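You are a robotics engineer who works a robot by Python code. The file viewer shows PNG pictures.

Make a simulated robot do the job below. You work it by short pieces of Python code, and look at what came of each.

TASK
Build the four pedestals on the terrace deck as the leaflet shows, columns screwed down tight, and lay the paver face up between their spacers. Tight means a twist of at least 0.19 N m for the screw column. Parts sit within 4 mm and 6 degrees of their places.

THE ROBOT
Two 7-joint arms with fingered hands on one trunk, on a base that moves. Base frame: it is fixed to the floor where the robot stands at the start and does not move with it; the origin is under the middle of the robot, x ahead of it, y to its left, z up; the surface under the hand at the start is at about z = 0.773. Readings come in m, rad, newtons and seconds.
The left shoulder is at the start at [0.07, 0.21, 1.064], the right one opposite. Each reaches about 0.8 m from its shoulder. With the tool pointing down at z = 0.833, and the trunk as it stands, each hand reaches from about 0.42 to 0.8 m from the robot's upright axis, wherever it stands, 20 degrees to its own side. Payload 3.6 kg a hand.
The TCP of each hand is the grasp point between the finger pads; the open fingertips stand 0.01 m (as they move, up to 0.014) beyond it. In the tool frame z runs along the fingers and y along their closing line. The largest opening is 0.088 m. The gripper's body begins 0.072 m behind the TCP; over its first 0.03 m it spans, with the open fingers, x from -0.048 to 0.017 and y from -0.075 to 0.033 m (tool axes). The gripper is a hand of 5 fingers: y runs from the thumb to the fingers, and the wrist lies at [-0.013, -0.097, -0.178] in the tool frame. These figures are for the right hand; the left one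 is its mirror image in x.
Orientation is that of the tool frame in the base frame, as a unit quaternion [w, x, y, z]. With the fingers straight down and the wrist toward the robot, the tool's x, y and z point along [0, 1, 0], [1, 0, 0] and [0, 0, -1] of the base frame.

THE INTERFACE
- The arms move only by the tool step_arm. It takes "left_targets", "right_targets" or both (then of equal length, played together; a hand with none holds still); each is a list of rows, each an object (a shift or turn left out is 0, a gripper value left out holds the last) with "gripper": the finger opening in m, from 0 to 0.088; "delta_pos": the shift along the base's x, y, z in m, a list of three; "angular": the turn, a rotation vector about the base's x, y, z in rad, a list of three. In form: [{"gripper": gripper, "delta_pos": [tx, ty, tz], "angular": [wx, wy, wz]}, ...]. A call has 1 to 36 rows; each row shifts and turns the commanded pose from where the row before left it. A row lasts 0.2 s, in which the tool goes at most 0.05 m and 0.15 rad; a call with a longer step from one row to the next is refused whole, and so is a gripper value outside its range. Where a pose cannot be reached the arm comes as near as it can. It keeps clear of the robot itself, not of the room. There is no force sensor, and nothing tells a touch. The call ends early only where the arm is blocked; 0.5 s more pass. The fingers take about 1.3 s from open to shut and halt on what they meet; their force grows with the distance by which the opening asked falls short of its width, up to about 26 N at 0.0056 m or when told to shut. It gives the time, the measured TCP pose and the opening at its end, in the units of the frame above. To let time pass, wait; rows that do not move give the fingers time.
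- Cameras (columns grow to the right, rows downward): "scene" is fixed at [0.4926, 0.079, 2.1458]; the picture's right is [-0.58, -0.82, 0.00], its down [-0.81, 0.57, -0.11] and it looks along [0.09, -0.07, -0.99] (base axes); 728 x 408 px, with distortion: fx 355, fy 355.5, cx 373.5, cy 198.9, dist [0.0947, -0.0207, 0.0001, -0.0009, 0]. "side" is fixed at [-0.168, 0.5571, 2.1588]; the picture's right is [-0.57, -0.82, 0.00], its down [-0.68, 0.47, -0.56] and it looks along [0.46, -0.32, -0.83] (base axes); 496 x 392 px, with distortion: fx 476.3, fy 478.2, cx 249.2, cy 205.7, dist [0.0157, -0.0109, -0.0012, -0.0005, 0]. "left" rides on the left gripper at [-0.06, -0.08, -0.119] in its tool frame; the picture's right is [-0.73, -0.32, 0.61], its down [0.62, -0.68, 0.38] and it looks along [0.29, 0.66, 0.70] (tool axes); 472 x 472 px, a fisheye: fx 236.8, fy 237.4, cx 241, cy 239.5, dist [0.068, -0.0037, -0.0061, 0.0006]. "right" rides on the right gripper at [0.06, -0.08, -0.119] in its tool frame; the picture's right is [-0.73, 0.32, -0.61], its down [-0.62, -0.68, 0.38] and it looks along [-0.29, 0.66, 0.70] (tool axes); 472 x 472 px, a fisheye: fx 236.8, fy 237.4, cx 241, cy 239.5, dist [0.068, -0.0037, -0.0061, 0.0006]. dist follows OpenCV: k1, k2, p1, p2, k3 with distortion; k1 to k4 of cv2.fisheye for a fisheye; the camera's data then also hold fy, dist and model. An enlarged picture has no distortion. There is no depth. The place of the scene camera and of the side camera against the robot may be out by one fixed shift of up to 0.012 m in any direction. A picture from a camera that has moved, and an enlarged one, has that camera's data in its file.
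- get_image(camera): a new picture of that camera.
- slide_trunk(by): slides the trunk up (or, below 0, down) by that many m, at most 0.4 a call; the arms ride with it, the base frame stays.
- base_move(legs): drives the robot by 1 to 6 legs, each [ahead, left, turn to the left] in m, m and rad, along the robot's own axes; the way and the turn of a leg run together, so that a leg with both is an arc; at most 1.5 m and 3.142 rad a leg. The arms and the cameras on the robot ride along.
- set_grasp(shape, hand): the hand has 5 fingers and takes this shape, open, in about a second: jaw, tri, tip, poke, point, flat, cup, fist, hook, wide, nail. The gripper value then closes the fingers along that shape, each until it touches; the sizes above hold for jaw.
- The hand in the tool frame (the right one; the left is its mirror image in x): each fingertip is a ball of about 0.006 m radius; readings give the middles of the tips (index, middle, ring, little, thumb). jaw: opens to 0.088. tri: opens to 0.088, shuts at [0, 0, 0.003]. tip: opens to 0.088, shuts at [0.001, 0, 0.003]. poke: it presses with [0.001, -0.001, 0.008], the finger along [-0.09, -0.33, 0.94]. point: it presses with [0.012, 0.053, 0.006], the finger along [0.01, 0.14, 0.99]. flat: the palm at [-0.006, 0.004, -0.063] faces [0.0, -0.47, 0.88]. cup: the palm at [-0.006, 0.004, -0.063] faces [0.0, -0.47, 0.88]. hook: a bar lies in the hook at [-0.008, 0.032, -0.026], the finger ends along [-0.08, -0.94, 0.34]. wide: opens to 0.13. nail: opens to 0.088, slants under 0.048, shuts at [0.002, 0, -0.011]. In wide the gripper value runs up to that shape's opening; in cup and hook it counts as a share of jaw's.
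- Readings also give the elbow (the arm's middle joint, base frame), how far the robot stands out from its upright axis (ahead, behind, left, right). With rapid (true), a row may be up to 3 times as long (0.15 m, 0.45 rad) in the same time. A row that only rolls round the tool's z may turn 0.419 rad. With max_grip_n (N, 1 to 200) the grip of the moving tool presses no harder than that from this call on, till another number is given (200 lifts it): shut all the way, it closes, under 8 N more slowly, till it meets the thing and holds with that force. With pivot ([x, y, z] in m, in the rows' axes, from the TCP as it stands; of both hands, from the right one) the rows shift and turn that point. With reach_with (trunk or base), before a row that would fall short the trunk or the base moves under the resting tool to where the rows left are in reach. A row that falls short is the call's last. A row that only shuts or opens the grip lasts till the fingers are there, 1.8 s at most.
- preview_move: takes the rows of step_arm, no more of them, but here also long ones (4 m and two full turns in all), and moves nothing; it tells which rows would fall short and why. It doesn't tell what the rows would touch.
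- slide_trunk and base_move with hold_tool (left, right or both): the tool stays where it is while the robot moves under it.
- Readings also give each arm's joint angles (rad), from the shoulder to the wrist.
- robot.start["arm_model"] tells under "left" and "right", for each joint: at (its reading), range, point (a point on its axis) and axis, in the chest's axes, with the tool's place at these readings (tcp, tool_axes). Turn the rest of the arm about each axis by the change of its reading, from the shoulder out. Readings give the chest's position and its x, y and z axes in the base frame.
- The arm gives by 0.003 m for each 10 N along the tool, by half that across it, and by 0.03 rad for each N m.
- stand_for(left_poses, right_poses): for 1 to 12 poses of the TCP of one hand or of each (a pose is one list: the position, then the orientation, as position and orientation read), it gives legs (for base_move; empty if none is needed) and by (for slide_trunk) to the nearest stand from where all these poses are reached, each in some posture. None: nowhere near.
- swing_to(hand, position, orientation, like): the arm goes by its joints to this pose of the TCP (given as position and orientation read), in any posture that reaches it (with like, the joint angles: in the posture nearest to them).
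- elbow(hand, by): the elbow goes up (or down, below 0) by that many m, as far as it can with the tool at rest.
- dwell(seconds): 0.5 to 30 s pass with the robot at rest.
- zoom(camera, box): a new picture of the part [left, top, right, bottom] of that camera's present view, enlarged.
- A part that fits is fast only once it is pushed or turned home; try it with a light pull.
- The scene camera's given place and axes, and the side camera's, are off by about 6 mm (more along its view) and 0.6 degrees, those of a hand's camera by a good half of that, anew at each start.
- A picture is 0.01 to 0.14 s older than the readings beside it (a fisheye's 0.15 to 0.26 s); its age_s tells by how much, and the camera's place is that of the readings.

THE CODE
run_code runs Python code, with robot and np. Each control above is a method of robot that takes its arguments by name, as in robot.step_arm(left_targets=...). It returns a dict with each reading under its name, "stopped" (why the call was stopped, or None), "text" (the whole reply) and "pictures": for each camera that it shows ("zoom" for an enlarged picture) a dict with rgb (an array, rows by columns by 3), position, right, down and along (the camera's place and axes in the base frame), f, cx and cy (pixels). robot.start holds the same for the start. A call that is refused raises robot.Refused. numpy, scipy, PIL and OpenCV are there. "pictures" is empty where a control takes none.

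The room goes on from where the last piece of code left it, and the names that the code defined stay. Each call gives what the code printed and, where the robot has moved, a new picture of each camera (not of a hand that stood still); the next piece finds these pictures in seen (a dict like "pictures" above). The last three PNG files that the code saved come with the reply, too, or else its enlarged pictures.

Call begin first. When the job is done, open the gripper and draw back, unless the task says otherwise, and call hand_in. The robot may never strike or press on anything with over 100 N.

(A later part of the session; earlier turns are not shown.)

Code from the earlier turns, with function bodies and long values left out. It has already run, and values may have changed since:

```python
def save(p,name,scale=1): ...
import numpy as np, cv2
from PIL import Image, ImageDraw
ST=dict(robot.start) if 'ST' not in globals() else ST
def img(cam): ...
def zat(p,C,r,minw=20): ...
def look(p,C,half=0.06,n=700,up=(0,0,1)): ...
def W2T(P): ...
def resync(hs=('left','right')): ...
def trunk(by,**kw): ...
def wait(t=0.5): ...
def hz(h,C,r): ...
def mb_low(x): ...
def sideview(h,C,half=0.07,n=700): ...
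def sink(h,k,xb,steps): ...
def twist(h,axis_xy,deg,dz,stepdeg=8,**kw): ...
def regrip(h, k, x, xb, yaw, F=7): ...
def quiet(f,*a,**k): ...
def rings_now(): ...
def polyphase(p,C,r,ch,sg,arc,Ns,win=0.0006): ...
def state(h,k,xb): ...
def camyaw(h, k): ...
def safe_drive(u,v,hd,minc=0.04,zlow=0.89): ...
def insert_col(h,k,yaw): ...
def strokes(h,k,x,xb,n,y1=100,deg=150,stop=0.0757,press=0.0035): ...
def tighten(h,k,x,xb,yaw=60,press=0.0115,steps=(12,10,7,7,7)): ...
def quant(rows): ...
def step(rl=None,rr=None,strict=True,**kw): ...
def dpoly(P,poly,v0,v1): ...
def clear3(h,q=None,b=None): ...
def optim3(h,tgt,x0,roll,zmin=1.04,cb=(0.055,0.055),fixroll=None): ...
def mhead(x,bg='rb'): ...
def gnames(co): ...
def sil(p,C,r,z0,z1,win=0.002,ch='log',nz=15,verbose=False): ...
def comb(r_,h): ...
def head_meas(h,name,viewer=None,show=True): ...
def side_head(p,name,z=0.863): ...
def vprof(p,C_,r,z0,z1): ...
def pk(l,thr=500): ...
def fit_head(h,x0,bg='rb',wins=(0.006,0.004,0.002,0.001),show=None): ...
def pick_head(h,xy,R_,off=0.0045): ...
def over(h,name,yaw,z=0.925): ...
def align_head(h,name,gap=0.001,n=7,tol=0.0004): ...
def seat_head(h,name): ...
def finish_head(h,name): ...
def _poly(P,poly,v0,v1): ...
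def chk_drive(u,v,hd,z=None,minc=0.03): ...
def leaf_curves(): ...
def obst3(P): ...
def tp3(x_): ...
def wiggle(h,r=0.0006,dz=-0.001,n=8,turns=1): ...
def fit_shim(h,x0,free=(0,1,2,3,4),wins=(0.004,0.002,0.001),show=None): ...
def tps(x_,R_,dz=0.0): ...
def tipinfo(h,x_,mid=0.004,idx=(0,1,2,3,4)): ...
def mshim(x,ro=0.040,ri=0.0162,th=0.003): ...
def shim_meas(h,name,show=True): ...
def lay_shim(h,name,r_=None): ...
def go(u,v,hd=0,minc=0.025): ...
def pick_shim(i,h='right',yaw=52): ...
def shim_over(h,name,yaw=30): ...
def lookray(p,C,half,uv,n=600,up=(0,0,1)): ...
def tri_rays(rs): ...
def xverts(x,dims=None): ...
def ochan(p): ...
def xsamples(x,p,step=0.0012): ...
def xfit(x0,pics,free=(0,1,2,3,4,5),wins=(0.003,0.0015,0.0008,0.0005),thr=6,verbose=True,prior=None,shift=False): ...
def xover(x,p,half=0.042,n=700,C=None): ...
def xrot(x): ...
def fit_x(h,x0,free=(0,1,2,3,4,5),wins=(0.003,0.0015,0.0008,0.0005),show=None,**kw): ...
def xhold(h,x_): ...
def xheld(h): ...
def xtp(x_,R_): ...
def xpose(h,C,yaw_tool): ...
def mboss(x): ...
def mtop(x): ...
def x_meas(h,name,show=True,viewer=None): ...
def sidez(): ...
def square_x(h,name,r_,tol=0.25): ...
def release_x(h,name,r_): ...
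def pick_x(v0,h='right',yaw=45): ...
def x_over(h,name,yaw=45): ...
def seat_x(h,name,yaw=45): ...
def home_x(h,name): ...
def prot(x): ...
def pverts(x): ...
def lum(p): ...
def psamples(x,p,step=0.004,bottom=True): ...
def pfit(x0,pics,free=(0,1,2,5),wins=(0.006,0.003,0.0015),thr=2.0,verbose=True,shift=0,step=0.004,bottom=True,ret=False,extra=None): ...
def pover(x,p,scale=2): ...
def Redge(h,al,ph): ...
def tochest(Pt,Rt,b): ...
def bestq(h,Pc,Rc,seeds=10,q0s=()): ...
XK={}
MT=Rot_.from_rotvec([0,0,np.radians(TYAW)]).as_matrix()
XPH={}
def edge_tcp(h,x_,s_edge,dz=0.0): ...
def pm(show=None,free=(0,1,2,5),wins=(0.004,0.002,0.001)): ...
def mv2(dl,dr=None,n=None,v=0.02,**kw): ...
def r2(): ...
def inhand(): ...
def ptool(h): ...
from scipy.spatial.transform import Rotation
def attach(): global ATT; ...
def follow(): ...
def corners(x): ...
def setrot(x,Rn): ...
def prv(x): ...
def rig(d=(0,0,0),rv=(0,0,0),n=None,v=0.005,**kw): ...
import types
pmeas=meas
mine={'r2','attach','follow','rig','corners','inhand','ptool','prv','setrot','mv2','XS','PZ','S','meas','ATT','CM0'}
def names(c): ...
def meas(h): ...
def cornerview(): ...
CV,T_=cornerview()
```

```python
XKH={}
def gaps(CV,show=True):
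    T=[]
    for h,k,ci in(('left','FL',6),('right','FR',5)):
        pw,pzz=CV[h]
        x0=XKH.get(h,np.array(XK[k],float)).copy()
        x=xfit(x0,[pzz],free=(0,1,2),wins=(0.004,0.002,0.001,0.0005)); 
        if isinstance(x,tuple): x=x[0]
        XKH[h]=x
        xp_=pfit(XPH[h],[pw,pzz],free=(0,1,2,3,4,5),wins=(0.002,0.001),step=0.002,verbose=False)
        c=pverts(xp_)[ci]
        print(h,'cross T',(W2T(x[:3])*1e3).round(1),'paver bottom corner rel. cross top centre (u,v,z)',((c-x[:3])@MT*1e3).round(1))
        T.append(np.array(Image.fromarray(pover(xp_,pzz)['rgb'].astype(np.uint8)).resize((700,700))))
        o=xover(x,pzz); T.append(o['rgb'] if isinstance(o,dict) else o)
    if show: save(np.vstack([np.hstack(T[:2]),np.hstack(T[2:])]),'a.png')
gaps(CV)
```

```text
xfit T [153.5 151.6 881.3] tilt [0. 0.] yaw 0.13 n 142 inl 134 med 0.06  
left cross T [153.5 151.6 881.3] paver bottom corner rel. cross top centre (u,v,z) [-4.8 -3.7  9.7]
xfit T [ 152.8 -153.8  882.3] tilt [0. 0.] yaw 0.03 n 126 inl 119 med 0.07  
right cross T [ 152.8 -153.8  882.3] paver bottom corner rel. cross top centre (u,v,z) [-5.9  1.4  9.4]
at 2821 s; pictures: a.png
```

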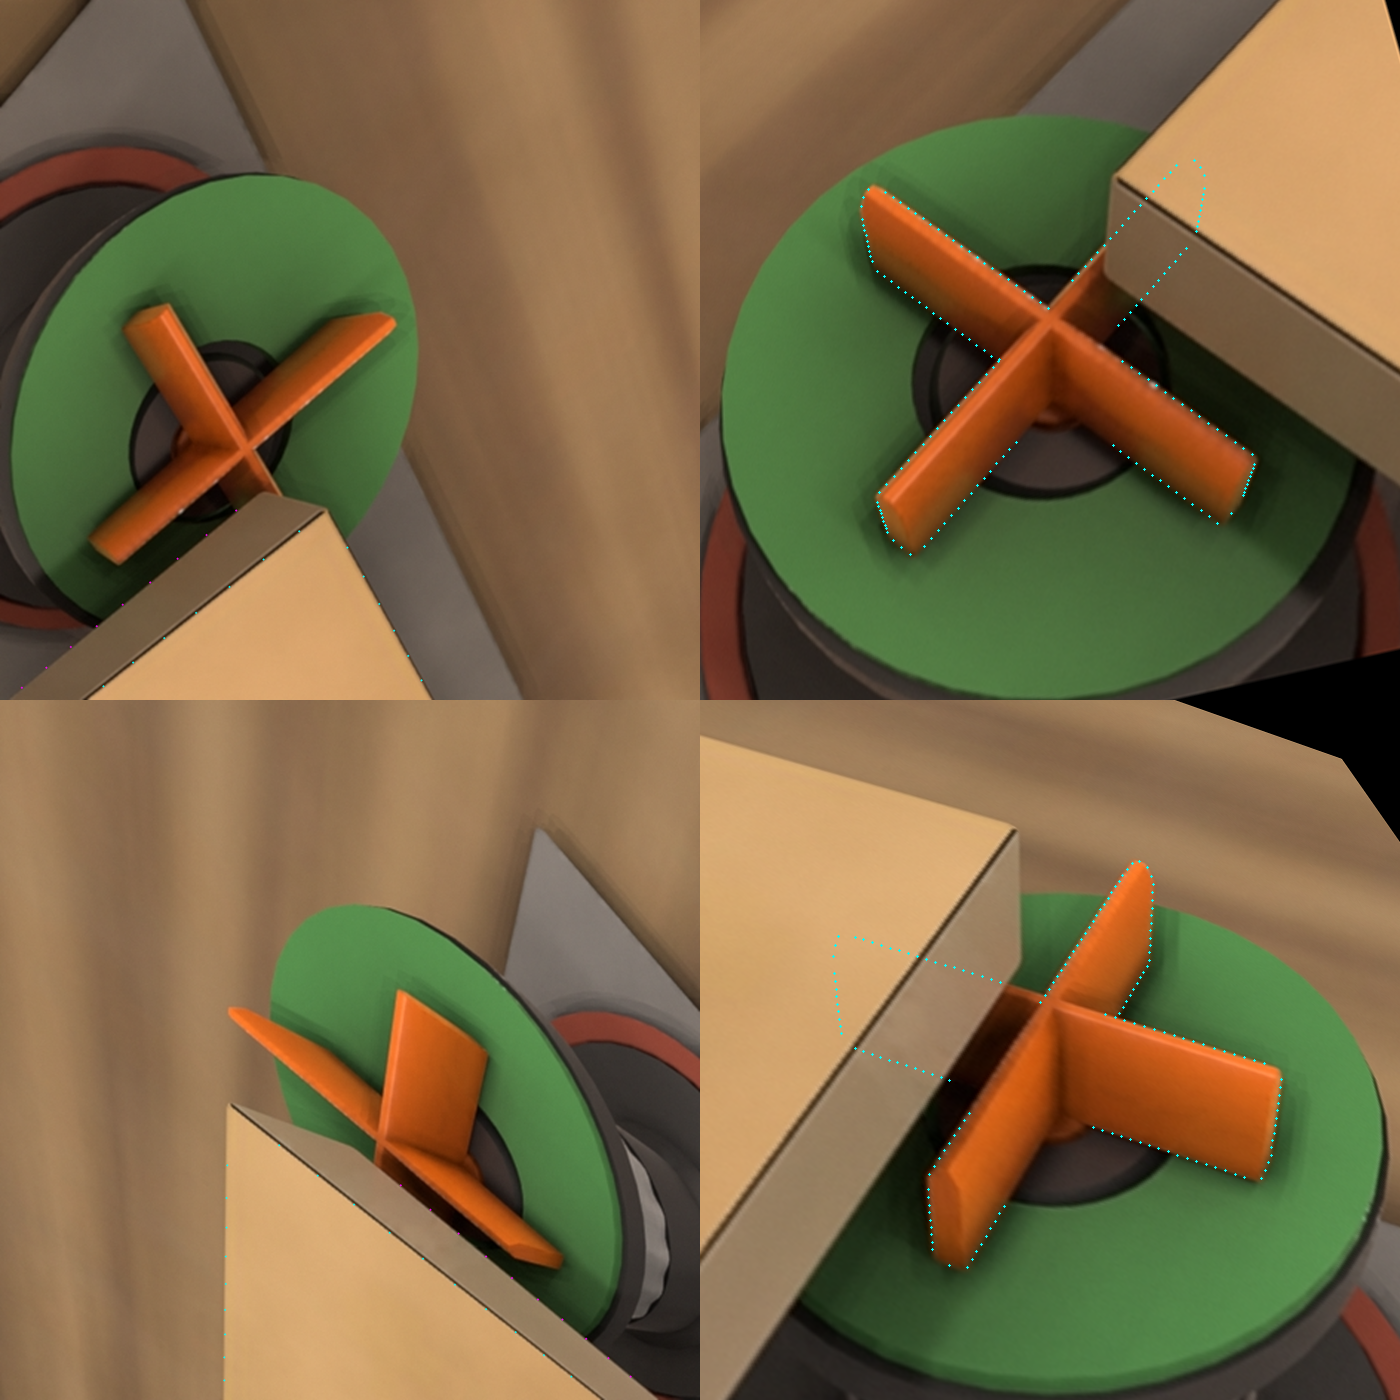

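```python
rig((0.0003,0.0005,0),(0,0.2,0.1),n=2); wait(0.5)
attach(); trunk(-0.006); wait(0.8); follow(); r2(); pmeas(False)
CV,T_=cornerview(); gaps(CV)
```

```text
chest z 1.2707
left T [ 44.6 128.8 901.6] err [-0.1 -0.  -0.1] w 0.0151 q [1.17, 0.23, -1.49, 0.71, 1.88, -1.08, 1.87]
   tips [[-10.0, 17.7, 3.5], [6.1, 19.4, 3.6], [-0.9, -7.8, 1.9]]
right T [ -42.9 -129.6  901.7] err [-1.   0.7 -0.8] w 0.0152 q [1.12, 0.91, -1.55, 1.22, 2.03, -1.07, 1.65]
   tips [[7.6, 19.2, 3.7], [-13.6, 19.6, 5.5], [-1.8, -8.2, 0.4]]
chest [-0.0904, -0.0288, 1.2707] None
pfit T [  1.1   0.1 906.7] tilt [-0.17  0.24] yaw 0.06 dims [296.7 296.8  20.5] n 305 inl 262 med 0.16 
pfit T [  1.9  -3.1 906.6] tilt [-0.21  0.17] yaw 0.07 dims [296.7 296.8  20.5] n 246 inl 224 med 0.11 
rot [-0.26 -0.15  0.06] [-0.18 -0.2   0.07] inhand [array([ 43.8, 128.7,  -4.6]), array([ -44.1, -127.1,   -4.4])]
pfit T [  0.5  -0.4 908.5] tilt [-0.19  0.2 ] yaw 0.03 dims [296.7 296.8  20.5] n 286 inl 262 med 0.16 
xfit T [154.4 151.3 882.8] tilt [0. 0.] yaw 0.13 n 138 inl 130 med 0.06  
left cross T [154.4 151.3 882.8] paver bottom corner rel. cross top centre (u,v,z) [-5.2 -2.8  3.1]
xfit T [ 154.  -153.5  883.5] tilt [0. 0.] yaw 0.03 n 126 inl 117 med 0.06  
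right cross T [ 154.  -153.5  883.5] paver bottom corner rel. cross top centre (u,v,z) [-4.1  2.2  3.5]
at 2824 s; pictures: scene, right, left, side, a.png
```

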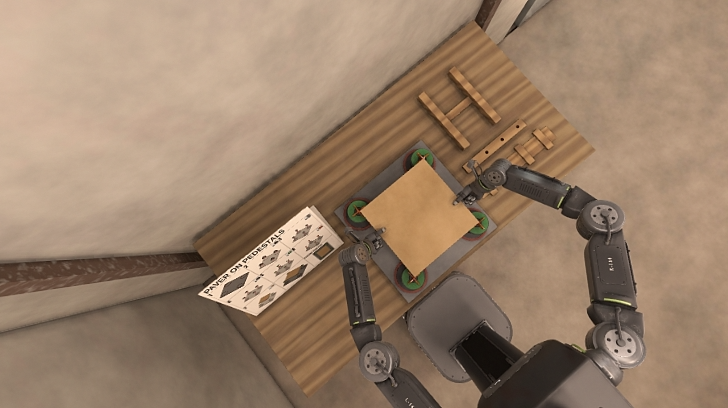

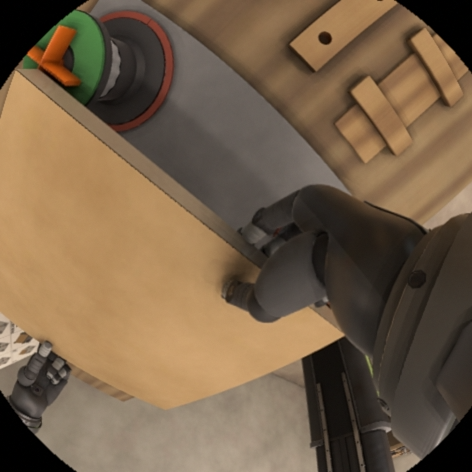

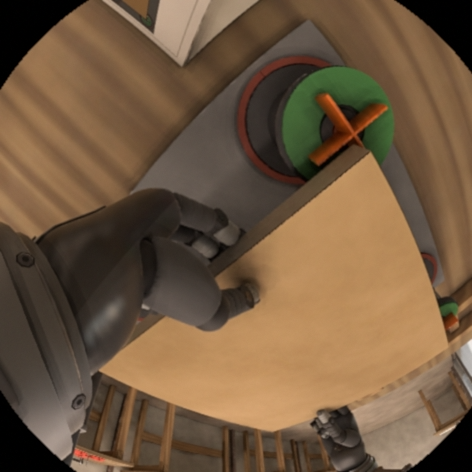

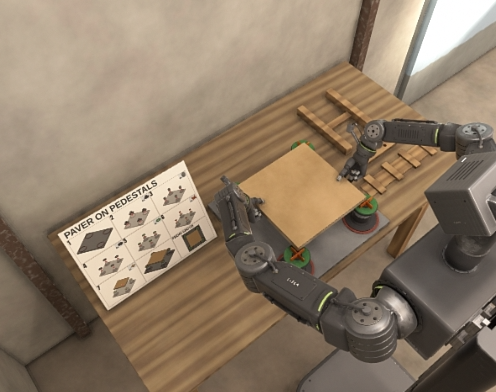

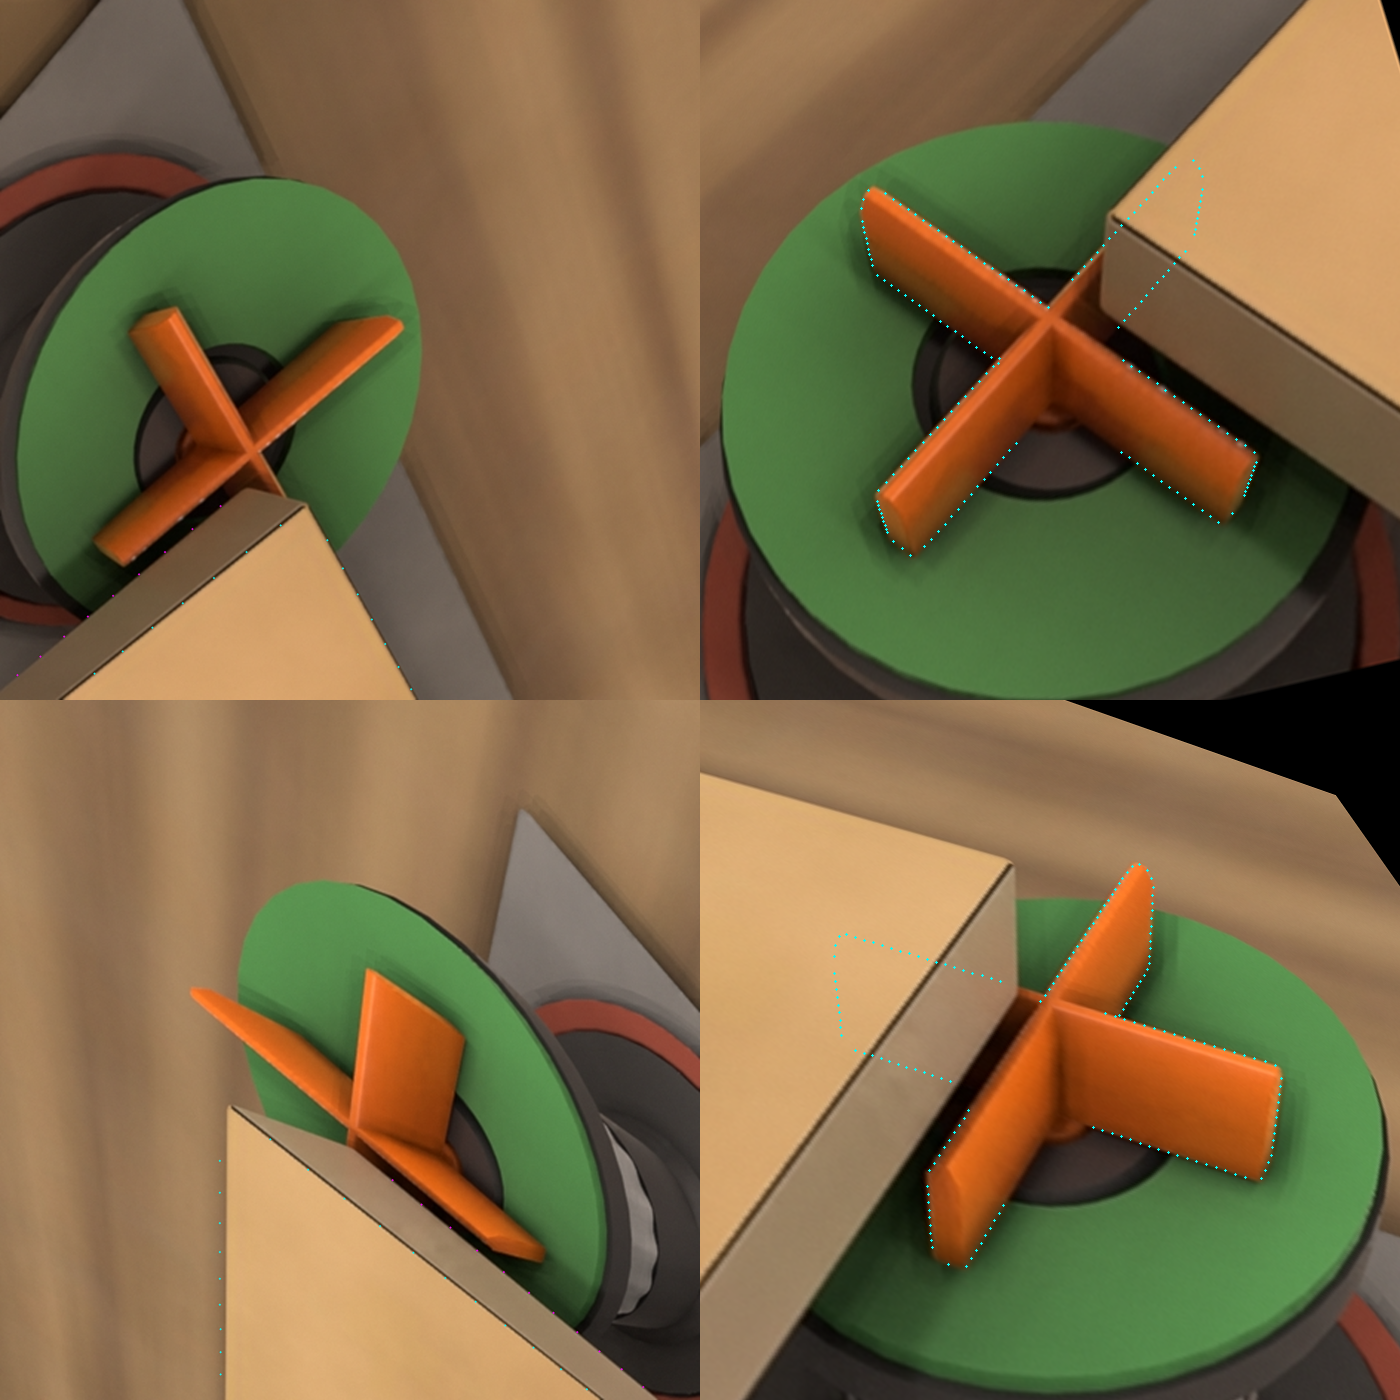

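```python
def quad(p=None,half=0.05,z=0.883):
    T=[]
    for k in('FL','FR','NL','NR'):
        C=np.array(XK[k][:3],float); C[2]=z
        pz_=zat(img('scene'),C,0.055)
        o=look(pz_,C,half); o=o['rgb'] if isinstance(o,dict) else o
        T.append(np.array(Image.fromarray(np.asarray(o).astype(np.uint8)).resize((600,600))))
    return np.vstack([np.hstack(T[:2]),np.hstack(T[2:])])
attach(); trunk(-0.009); wait(0.8); follow(); r2(); pmeas(False)
CV,T_=cornerview(); gaps(CV)
save(quad(),'b.png')
```

```text
chest z 1.2626
left T [ 44.5 129.1 891.5] err [ 0.5  0.4 -0.8] w 0.0151 q [1.17, 0.23, -1.48, 0.71, 1.86, -1.09, 1.87]
   tips [[-12.6, 17.5, 4.2], [6.1, 19.4, 3.6], [-0.9, -7.8, 1.9]]
right T [ -43.6 -129.7  891.6] err [-0.1  0.5 -0.8] w 0.0152 q [1.12, 0.91, -1.55, 1.22, 2.03, -1.07, 1.65]
   tips [[7.6, 19.2, 3.7], [-13.6, 19.6, 5.5], [-1.8, -8.2, 0.4]]
chest [-0.0908, -0.0303, 1.2626] None
pfit T [  0.4  -0.  896.9] tilt [0.07 0.18] yaw -0.04 dims [296.7 296.8  20.5] n 307 inl 264 med 0.19 
pfit T [  0.2  -3.  896.6] tilt [-0.25  0.1 ] yaw -0.02 dims [296.7 296.8  20.5] n 245 inl 219 med 0.12 
rot [-0.17  0.09 -0.04] [-0.12 -0.24 -0.02] inhand [array([ 43.4, 128.9,  -4.2]), array([ -43.8, -127.2,   -4.3])]
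pfit T [  0.3   0.  899.1] tilt [-0.09  0.14] yaw 0.04 dims [296.7 296.8  20.5] n 287 inl 266 med 0.15 
xfit T [153.9 150.8 883. ] tilt [0. 0.] yaw 0.13 n 146 inl 128 med 0.06  
left cross T [153.9 150.8 883. ] paver bottom corner rel. cross top centre (u,v,z) [-5.3 -2.6 -7.4]
xfit T [ 152.8 -154.2  883. ] tilt [0. 0.] yaw 0.03 n 123 inl 113 med 0.09  
right cross T [ 152.8 -154.2  883. ] paver bottom corner rel. cross top centre (u,v,z) [-5.3  2.8 -6.4]
at 2825 s; pictures: scene, right, left, side, a.png, b.png
```

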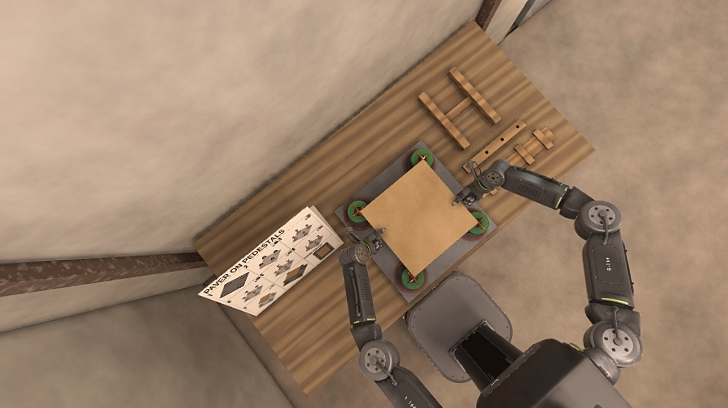

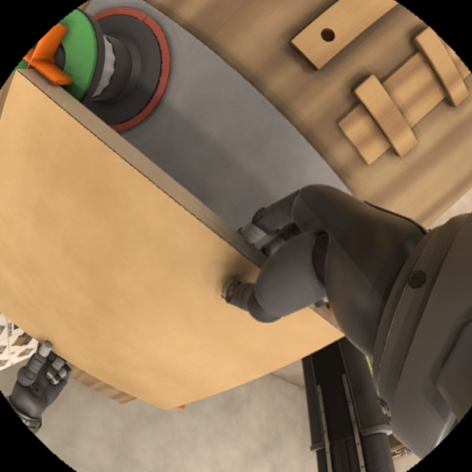

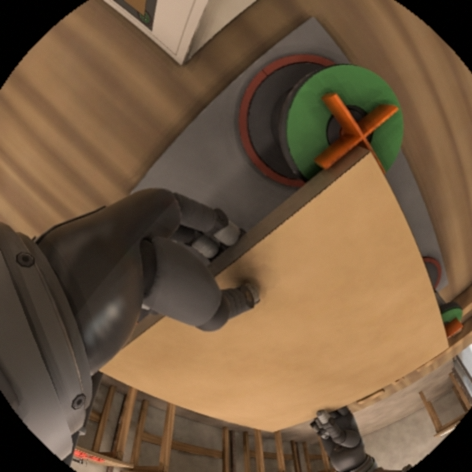

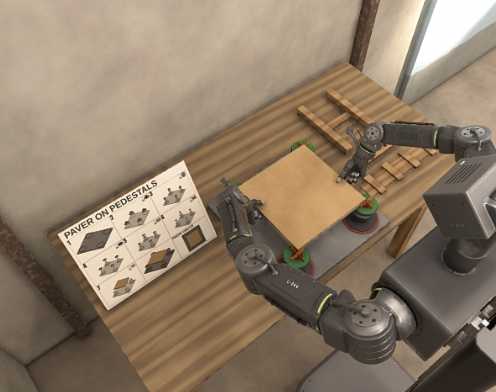

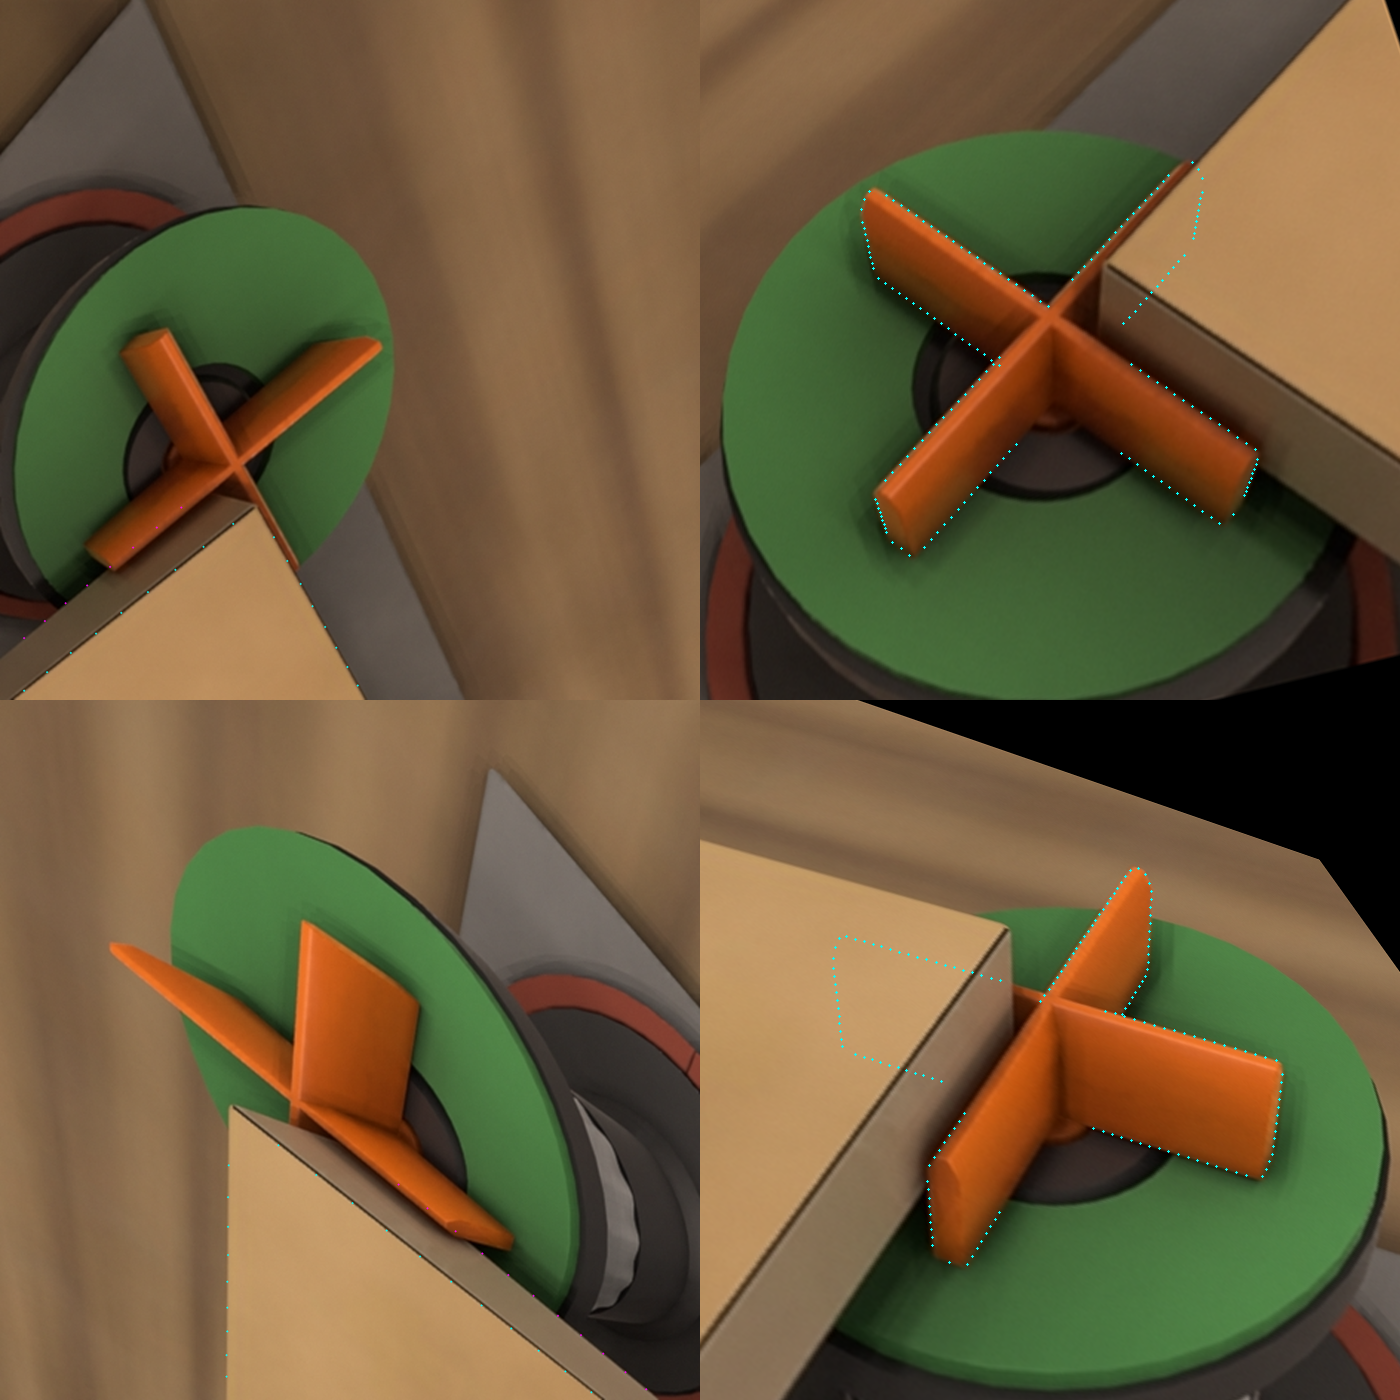

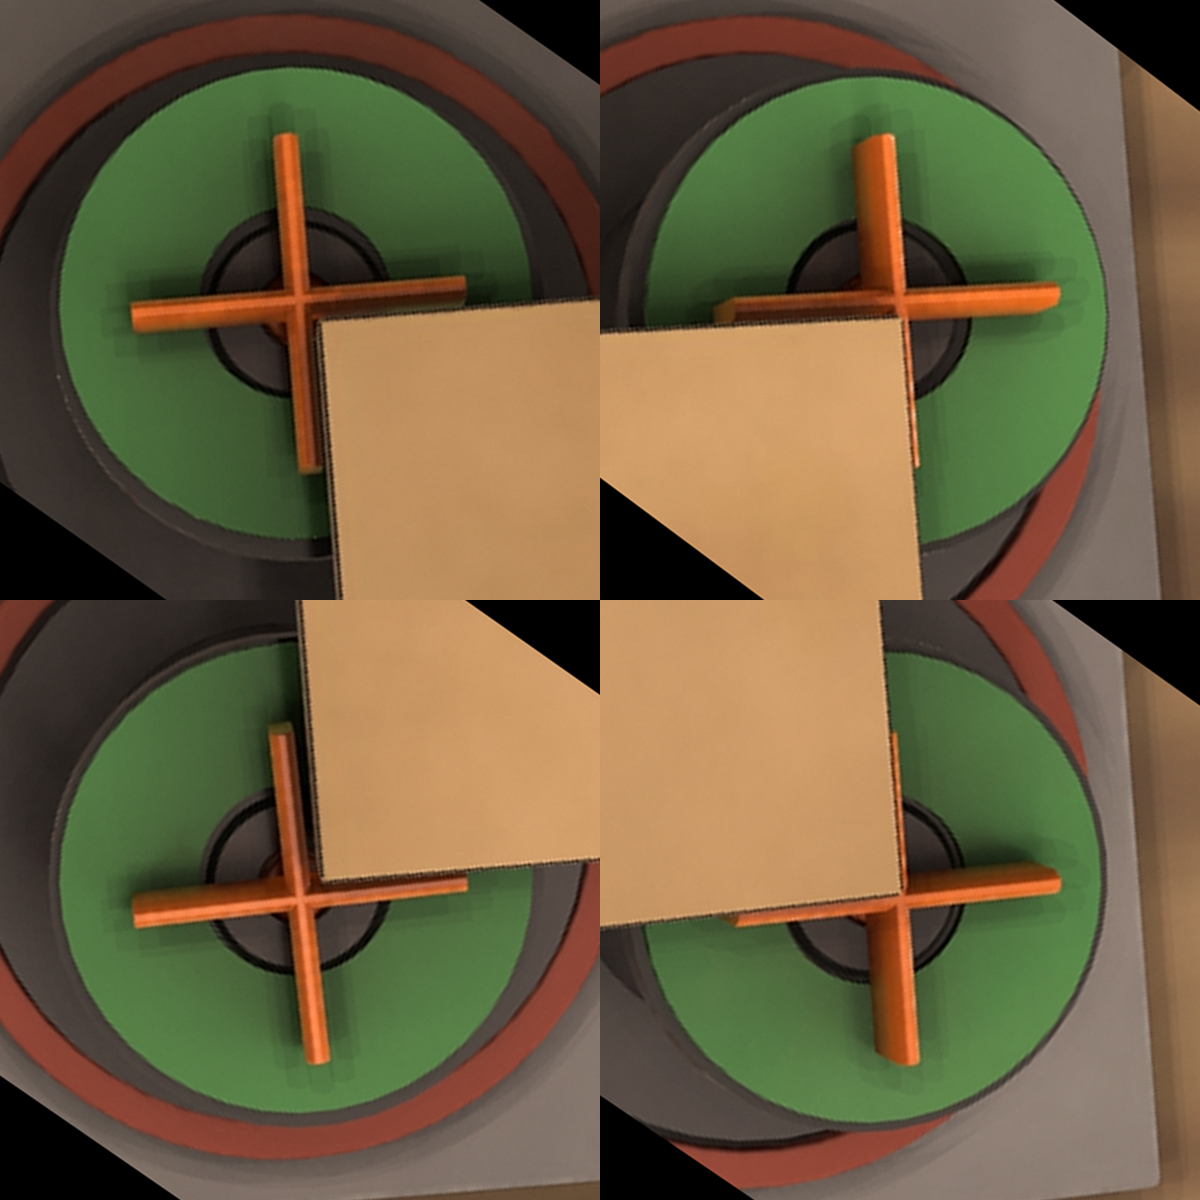

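```python
attach(); trunk(-0.009); wait(0.8); follow(); r2(); pmeas(False)
CV,T_=cornerview(); gaps(CV,False)
attach(); trunk(-0.004); wait(0.8); follow(); r2(); pmeas(False)
CV,T_=cornerview(); gaps(CV)
```

```text
chest z 1.2521
left T [ 44.2 128.8 882.9] err [-0.5 -0.7 -0.6] w 0.0151 q [1.18, 0.23, -1.49, 0.71, 1.88, -1.09, 1.87]
   tips [[-12.3, 19.4, 4.3], [6.1, 19.4, 3.6], [-0.9, -7.8, 1.9]]
right T [ -41.1 -129.7  882.2] err [ 0.7 -0.5 -1.2] w 0.0153 q [1.13, 0.92, -1.56, 1.23, 2.03, -1.07, 1.65]
   tips [[7.6, 19.2, 3.7], [-13.6, 19.6, 5.5], [-1.8, -8.2, 0.4]]
chest [-0.0908, -0.03, 1.2516] None
pfit T [  0.8   1.1 888.5] tilt [-0.11  0.15] yaw -0.07 dims [296.7 296.8  20.5] n 294 inl 242 med 0.15 
pfit T [  0.9  -1.8 886.9] tilt [-0.27  0.  ] yaw -0.16 dims [296.7 296.8  20.5] n 245 inl 223 med 0.11 
rot [-0.16 -0.1  -0.07] [-0.02 -0.27 -0.16] inhand [array([ 43.8, 128.6,  -4.7]), array([ -42.4, -127.6,   -3.4])]
pfit T [  0.4   0.2 890.7] tilt [-0.19  0.07] yaw -0.02 dims [296.7 296.8  20.5] n 288 inl 274 med 0.14 
xfit T [154.2 151.6 883.3] tilt [0. 0.] yaw 0.13 n 153 inl 143 med 0.07  
left cross T [154.2 151.6 883.3] paver bottom corner rel. cross top centre (u,v,z) [ -4.9  -2.4 -15.4]
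xfit T [ 154.2 -153.4  882.4] tilt [0. 0.] yaw 0.03 n 139 inl 117 med 0.09  
right cross T [ 154.2 -153.4  882.4] paver bottom corner rel. cross top centre (u,v,z) [ -5.    2.8 -15.4]
chest z 1.2494
left T [ 45.2 129.1 880.7] err [ 0.2 -0.5 -0.9] w 0.0156 q [1.17, 0.24, -1.48, 0.72, 1.86, -1.09, 1.87]
   tips [[-8.0, 18.7, 4.2], [7.9, 19.1, 4.5], [0.1, -7.9, -0.1]]
right T [ -43.8 -129.8  881.1] err [-0.5  0.2 -1. ] w 0.0152 q [1.13, 0.92, -1.55, 1.23, 2.03, -1.07, 1.65]
   tips [[8.2, 18.6, 3.8], [-13.6, 19.6, 5.5], [-1.0, -7.9, 0.4]]
chest [-0.0919, -0.028, 1.2492] None
pfit T [  0.3   0.9 886.8] tilt [0.15 0.12] yaw 0.20 dims [296.7 296.8  20.5] n 292 inl 256 med 0.15 
pfit T [ -0.2  -2.4 886.3] tilt [-0.23  0.03] yaw 0.01 dims [296.7 296.8  20.5] n 247 inl 218 med 0.12 
rot [-0.11  0.16  0.2 ] [-0.04 -0.23  0.01] inhand [array([ 45.1, 128.5,  -4.8]), array([ -43.1, -127.6,   -4.2])]
pfit T [  0.    0.1 889.3] tilt [-0.04  0.07] yaw 0.20 dims [296.7 296.8  20.5] n 288 inl 276 med 0.15 
xfit T [153.7 151.6 881.9] tilt [0. 0.] yaw 0.13 n 154 inl 143 med 0.05  
left cross T [153.7 151.6 881.9] paver bottom corner rel. cross top centre (u,v,z) [ -5.8  -1.9 -16.3]
xfit T [ 153.1 -153.9  883. ] tilt [0. 0.] yaw 0.03 n 142 inl 135 med 0.09  
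right cross T [ 153.1 -153.9  883. ] paver bottom corner rel. cross top centre (u,v,z) [ -5.    3.2 -16.8]
at 2829 s; pictures: scene, right, left, side, a.png
```

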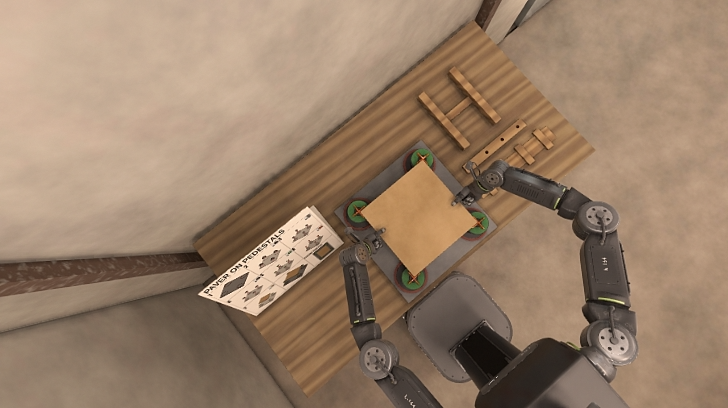

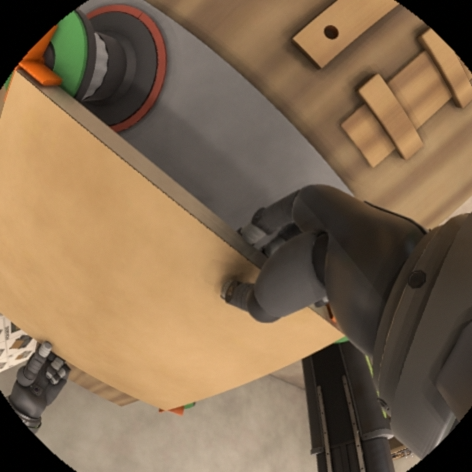

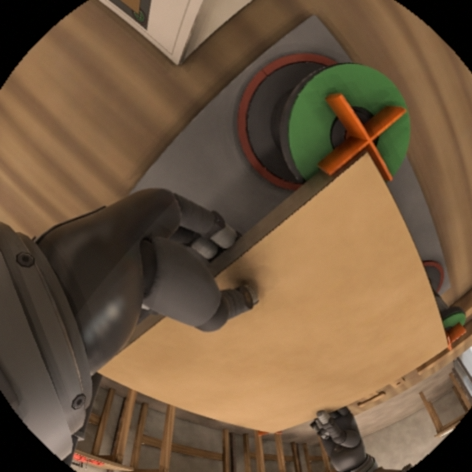

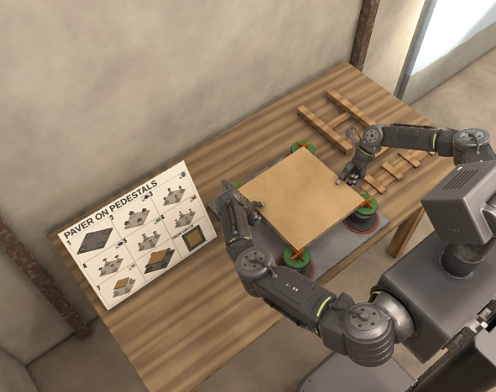

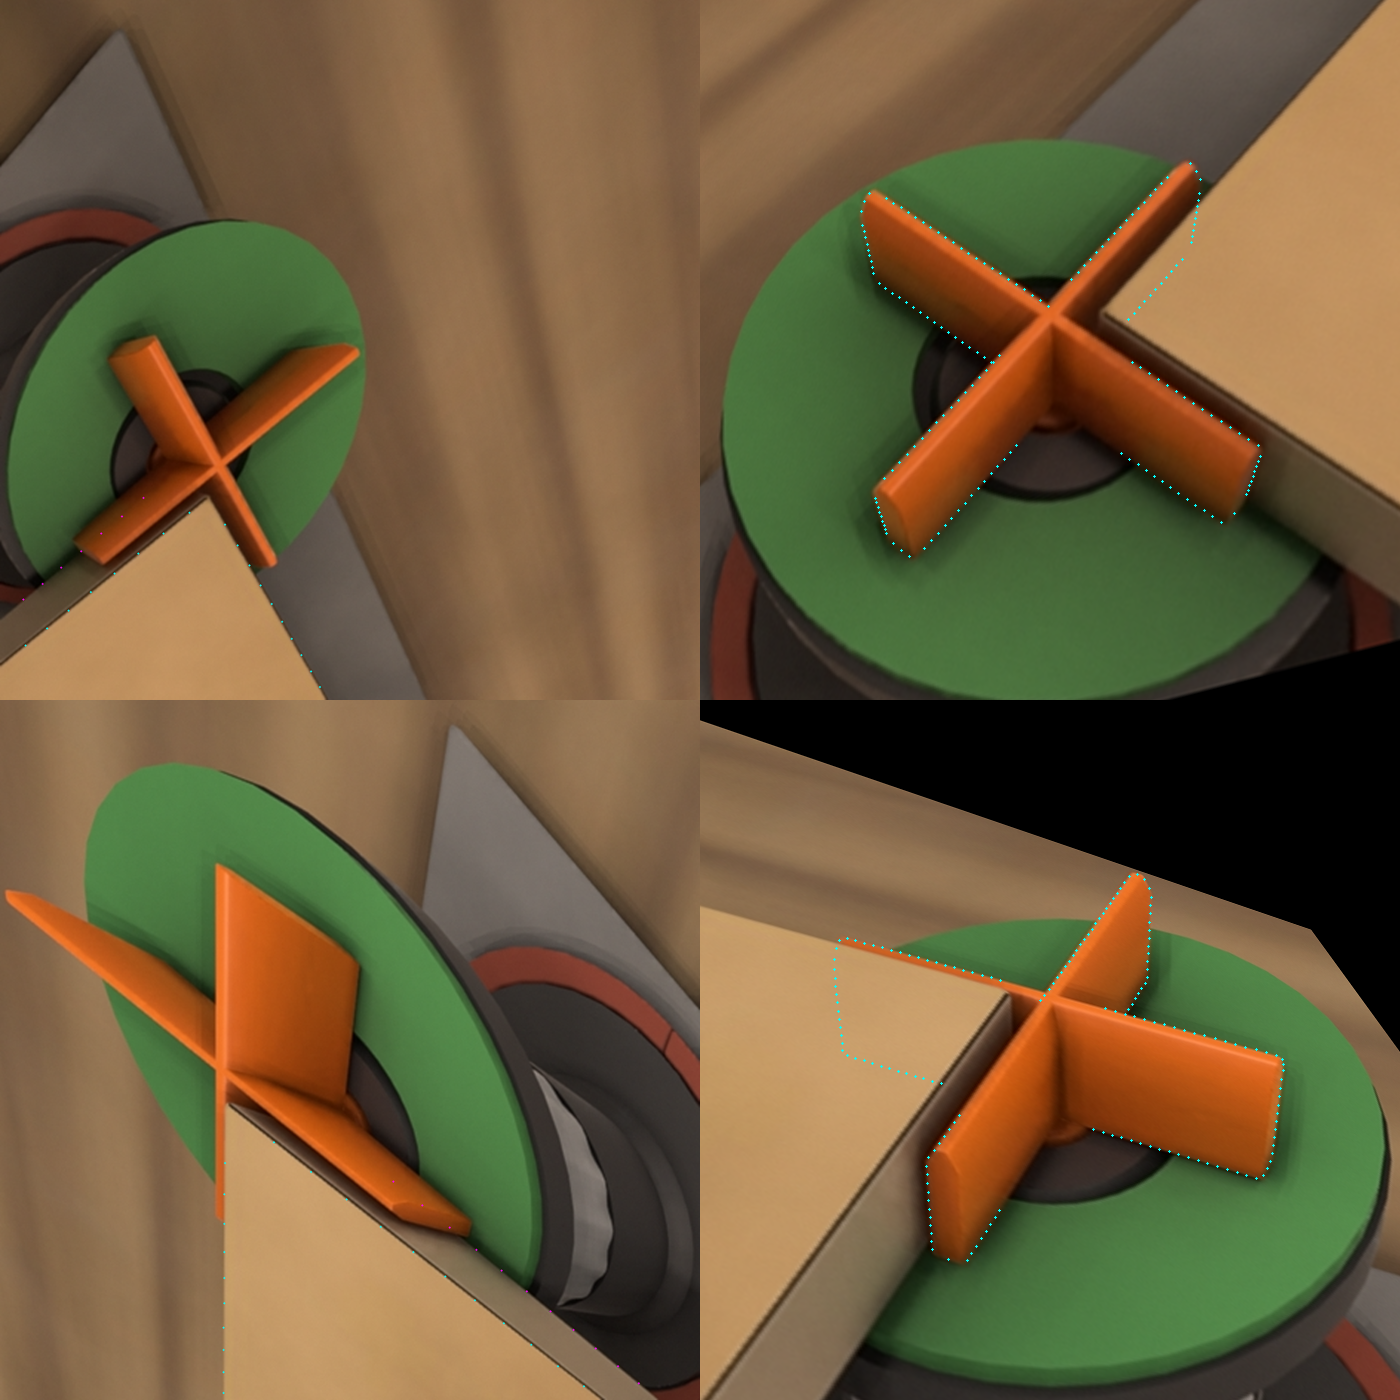

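```python
trunk(-0.003); wait(0.6); r2()
step([{'gripper':0.0}],[{'gripper':0.0}],max_grip_n=8); wait(0.5); r2()
step([{'gripper':0.03},{'gripper':0.046}],[{'gripper':0.03},{'gripper':0.046}]); wait(0.6); resync(); r2()
pmeas(False)
CV,T_=cornerview(); gaps(CV)
save(quad(),'b.png')
```

```text
chest z 1.2467
left T [ 45.  129.3 880.1] err [ 0.4 -0.9 -0.6] w 0.0155 q [1.17, 0.23, -1.47, 0.7, 1.86, -1.1, 1.86]
   tips [[-8.1, 17.5, 3.8], [7.9, 19.1, 4.5], [0.7, -8.2, 1.2]]
right T [ -42.8 -131.   880.2] err [ 0.3 -1.1 -0.6] w 0.0151 q [1.13, 0.91, -1.55, 1.22, 2.04, -1.08, 1.64]
   tips [[7.7, 17.2, 4.3], [-12.9, 17.7, 4.5], [-1.3, -9.5, 1.5]]
chest [-0.0941, -0.0271, 1.2465] None
left T [ 44.5 129.8 879.7] err [-0.1 -0.3 -1. ] w 0.0166 q [1.17, 0.23, -1.47, 0.7, 1.86, -1.1, 1.87]
   tips [[-8.9, 18.8, 3.8], [8.0, 18.9, 5.1], [0.8, -10.0, 0.8]]
right T [ -45.8 -129.7  879.7] err [-2.7  0.3 -1.1] w 0.0177 q [1.13, 0.91, -1.55, 1.21, 2.04, -1.08, 1.64]
   tips [[7.7, 18.5, 3.7], [-9.0, 17.1, 5.2], [0.3, -11.8, 0.6]]
chest [-0.095, -0.0293, 1.2463] None
left T [ 44.  128.2 876.5] err [ 0.1 -1.  -0.1] w 0.0452 q [1.16, 0.2, -1.46, 0.64, 1.87, -1.11, 1.83]
   tips [[-8.4, 28.8, 3.6], [7.4, 28.5, 3.5], [0.1, -30.5, 1.9]]
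right T [ -42.2 -130.3  876.9] err [ 0.5 -0.6  0.1] w 0.0461 q [1.12, 0.89, -1.55, 1.18, 2.04, -1.09, 1.63]
   tips [[7.0, 29.1, 2.2], [-7.0, 28.4, 2.4], [0.3, -29.9, 2.4]]
chest [-0.0963, -0.0266, 1.2461] None
pfit T [  0.2   1.1 887.1] tilt [-0.03  0.11] yaw 0.17 dims [296.7 296.8  20.5] n 307 inl 257 med 0.14 
pfit T [  0.3  -2.1 886. ] tilt [-0.21  0.12] yaw 0.11 dims [296.7 296.8  20.5] n 247 inl 224 med 0.13 
rot [-0.11 -0.02  0.17] [-0.14 -0.2   0.11] inhand [array([ 44. , 127.9, -10.3]), array([ -43.2, -127.5,   -9.4])]
pfit T [  0.1   0.2 889.2] tilt [-0.12  0.12] yaw 0.21 dims [296.7 296.8  20.5] n 291 inl 274 med 0.16 
xfit T [153.4 152.  883.7] tilt [0. 0.] yaw 0.13 n 132 inl 119 med 0.05  
left cross T [153.4 152.  883.7] paver bottom corner rel. cross top centre (u,v,z) [ -5.3  -2.2 -17.3]
xfit T [ 153.6 -153.2  882.7] tilt [0. 0.] yaw 0.03 n 131 inl 113 med 0.08  
right cross T [ 153.6 -153.2  882.7] paver bottom corner rel. cross top centre (u,v,z) [ -5.1   3.  -16.7]
at 2835 s; pictures: scene, right, left, side, a.png, b.png
```

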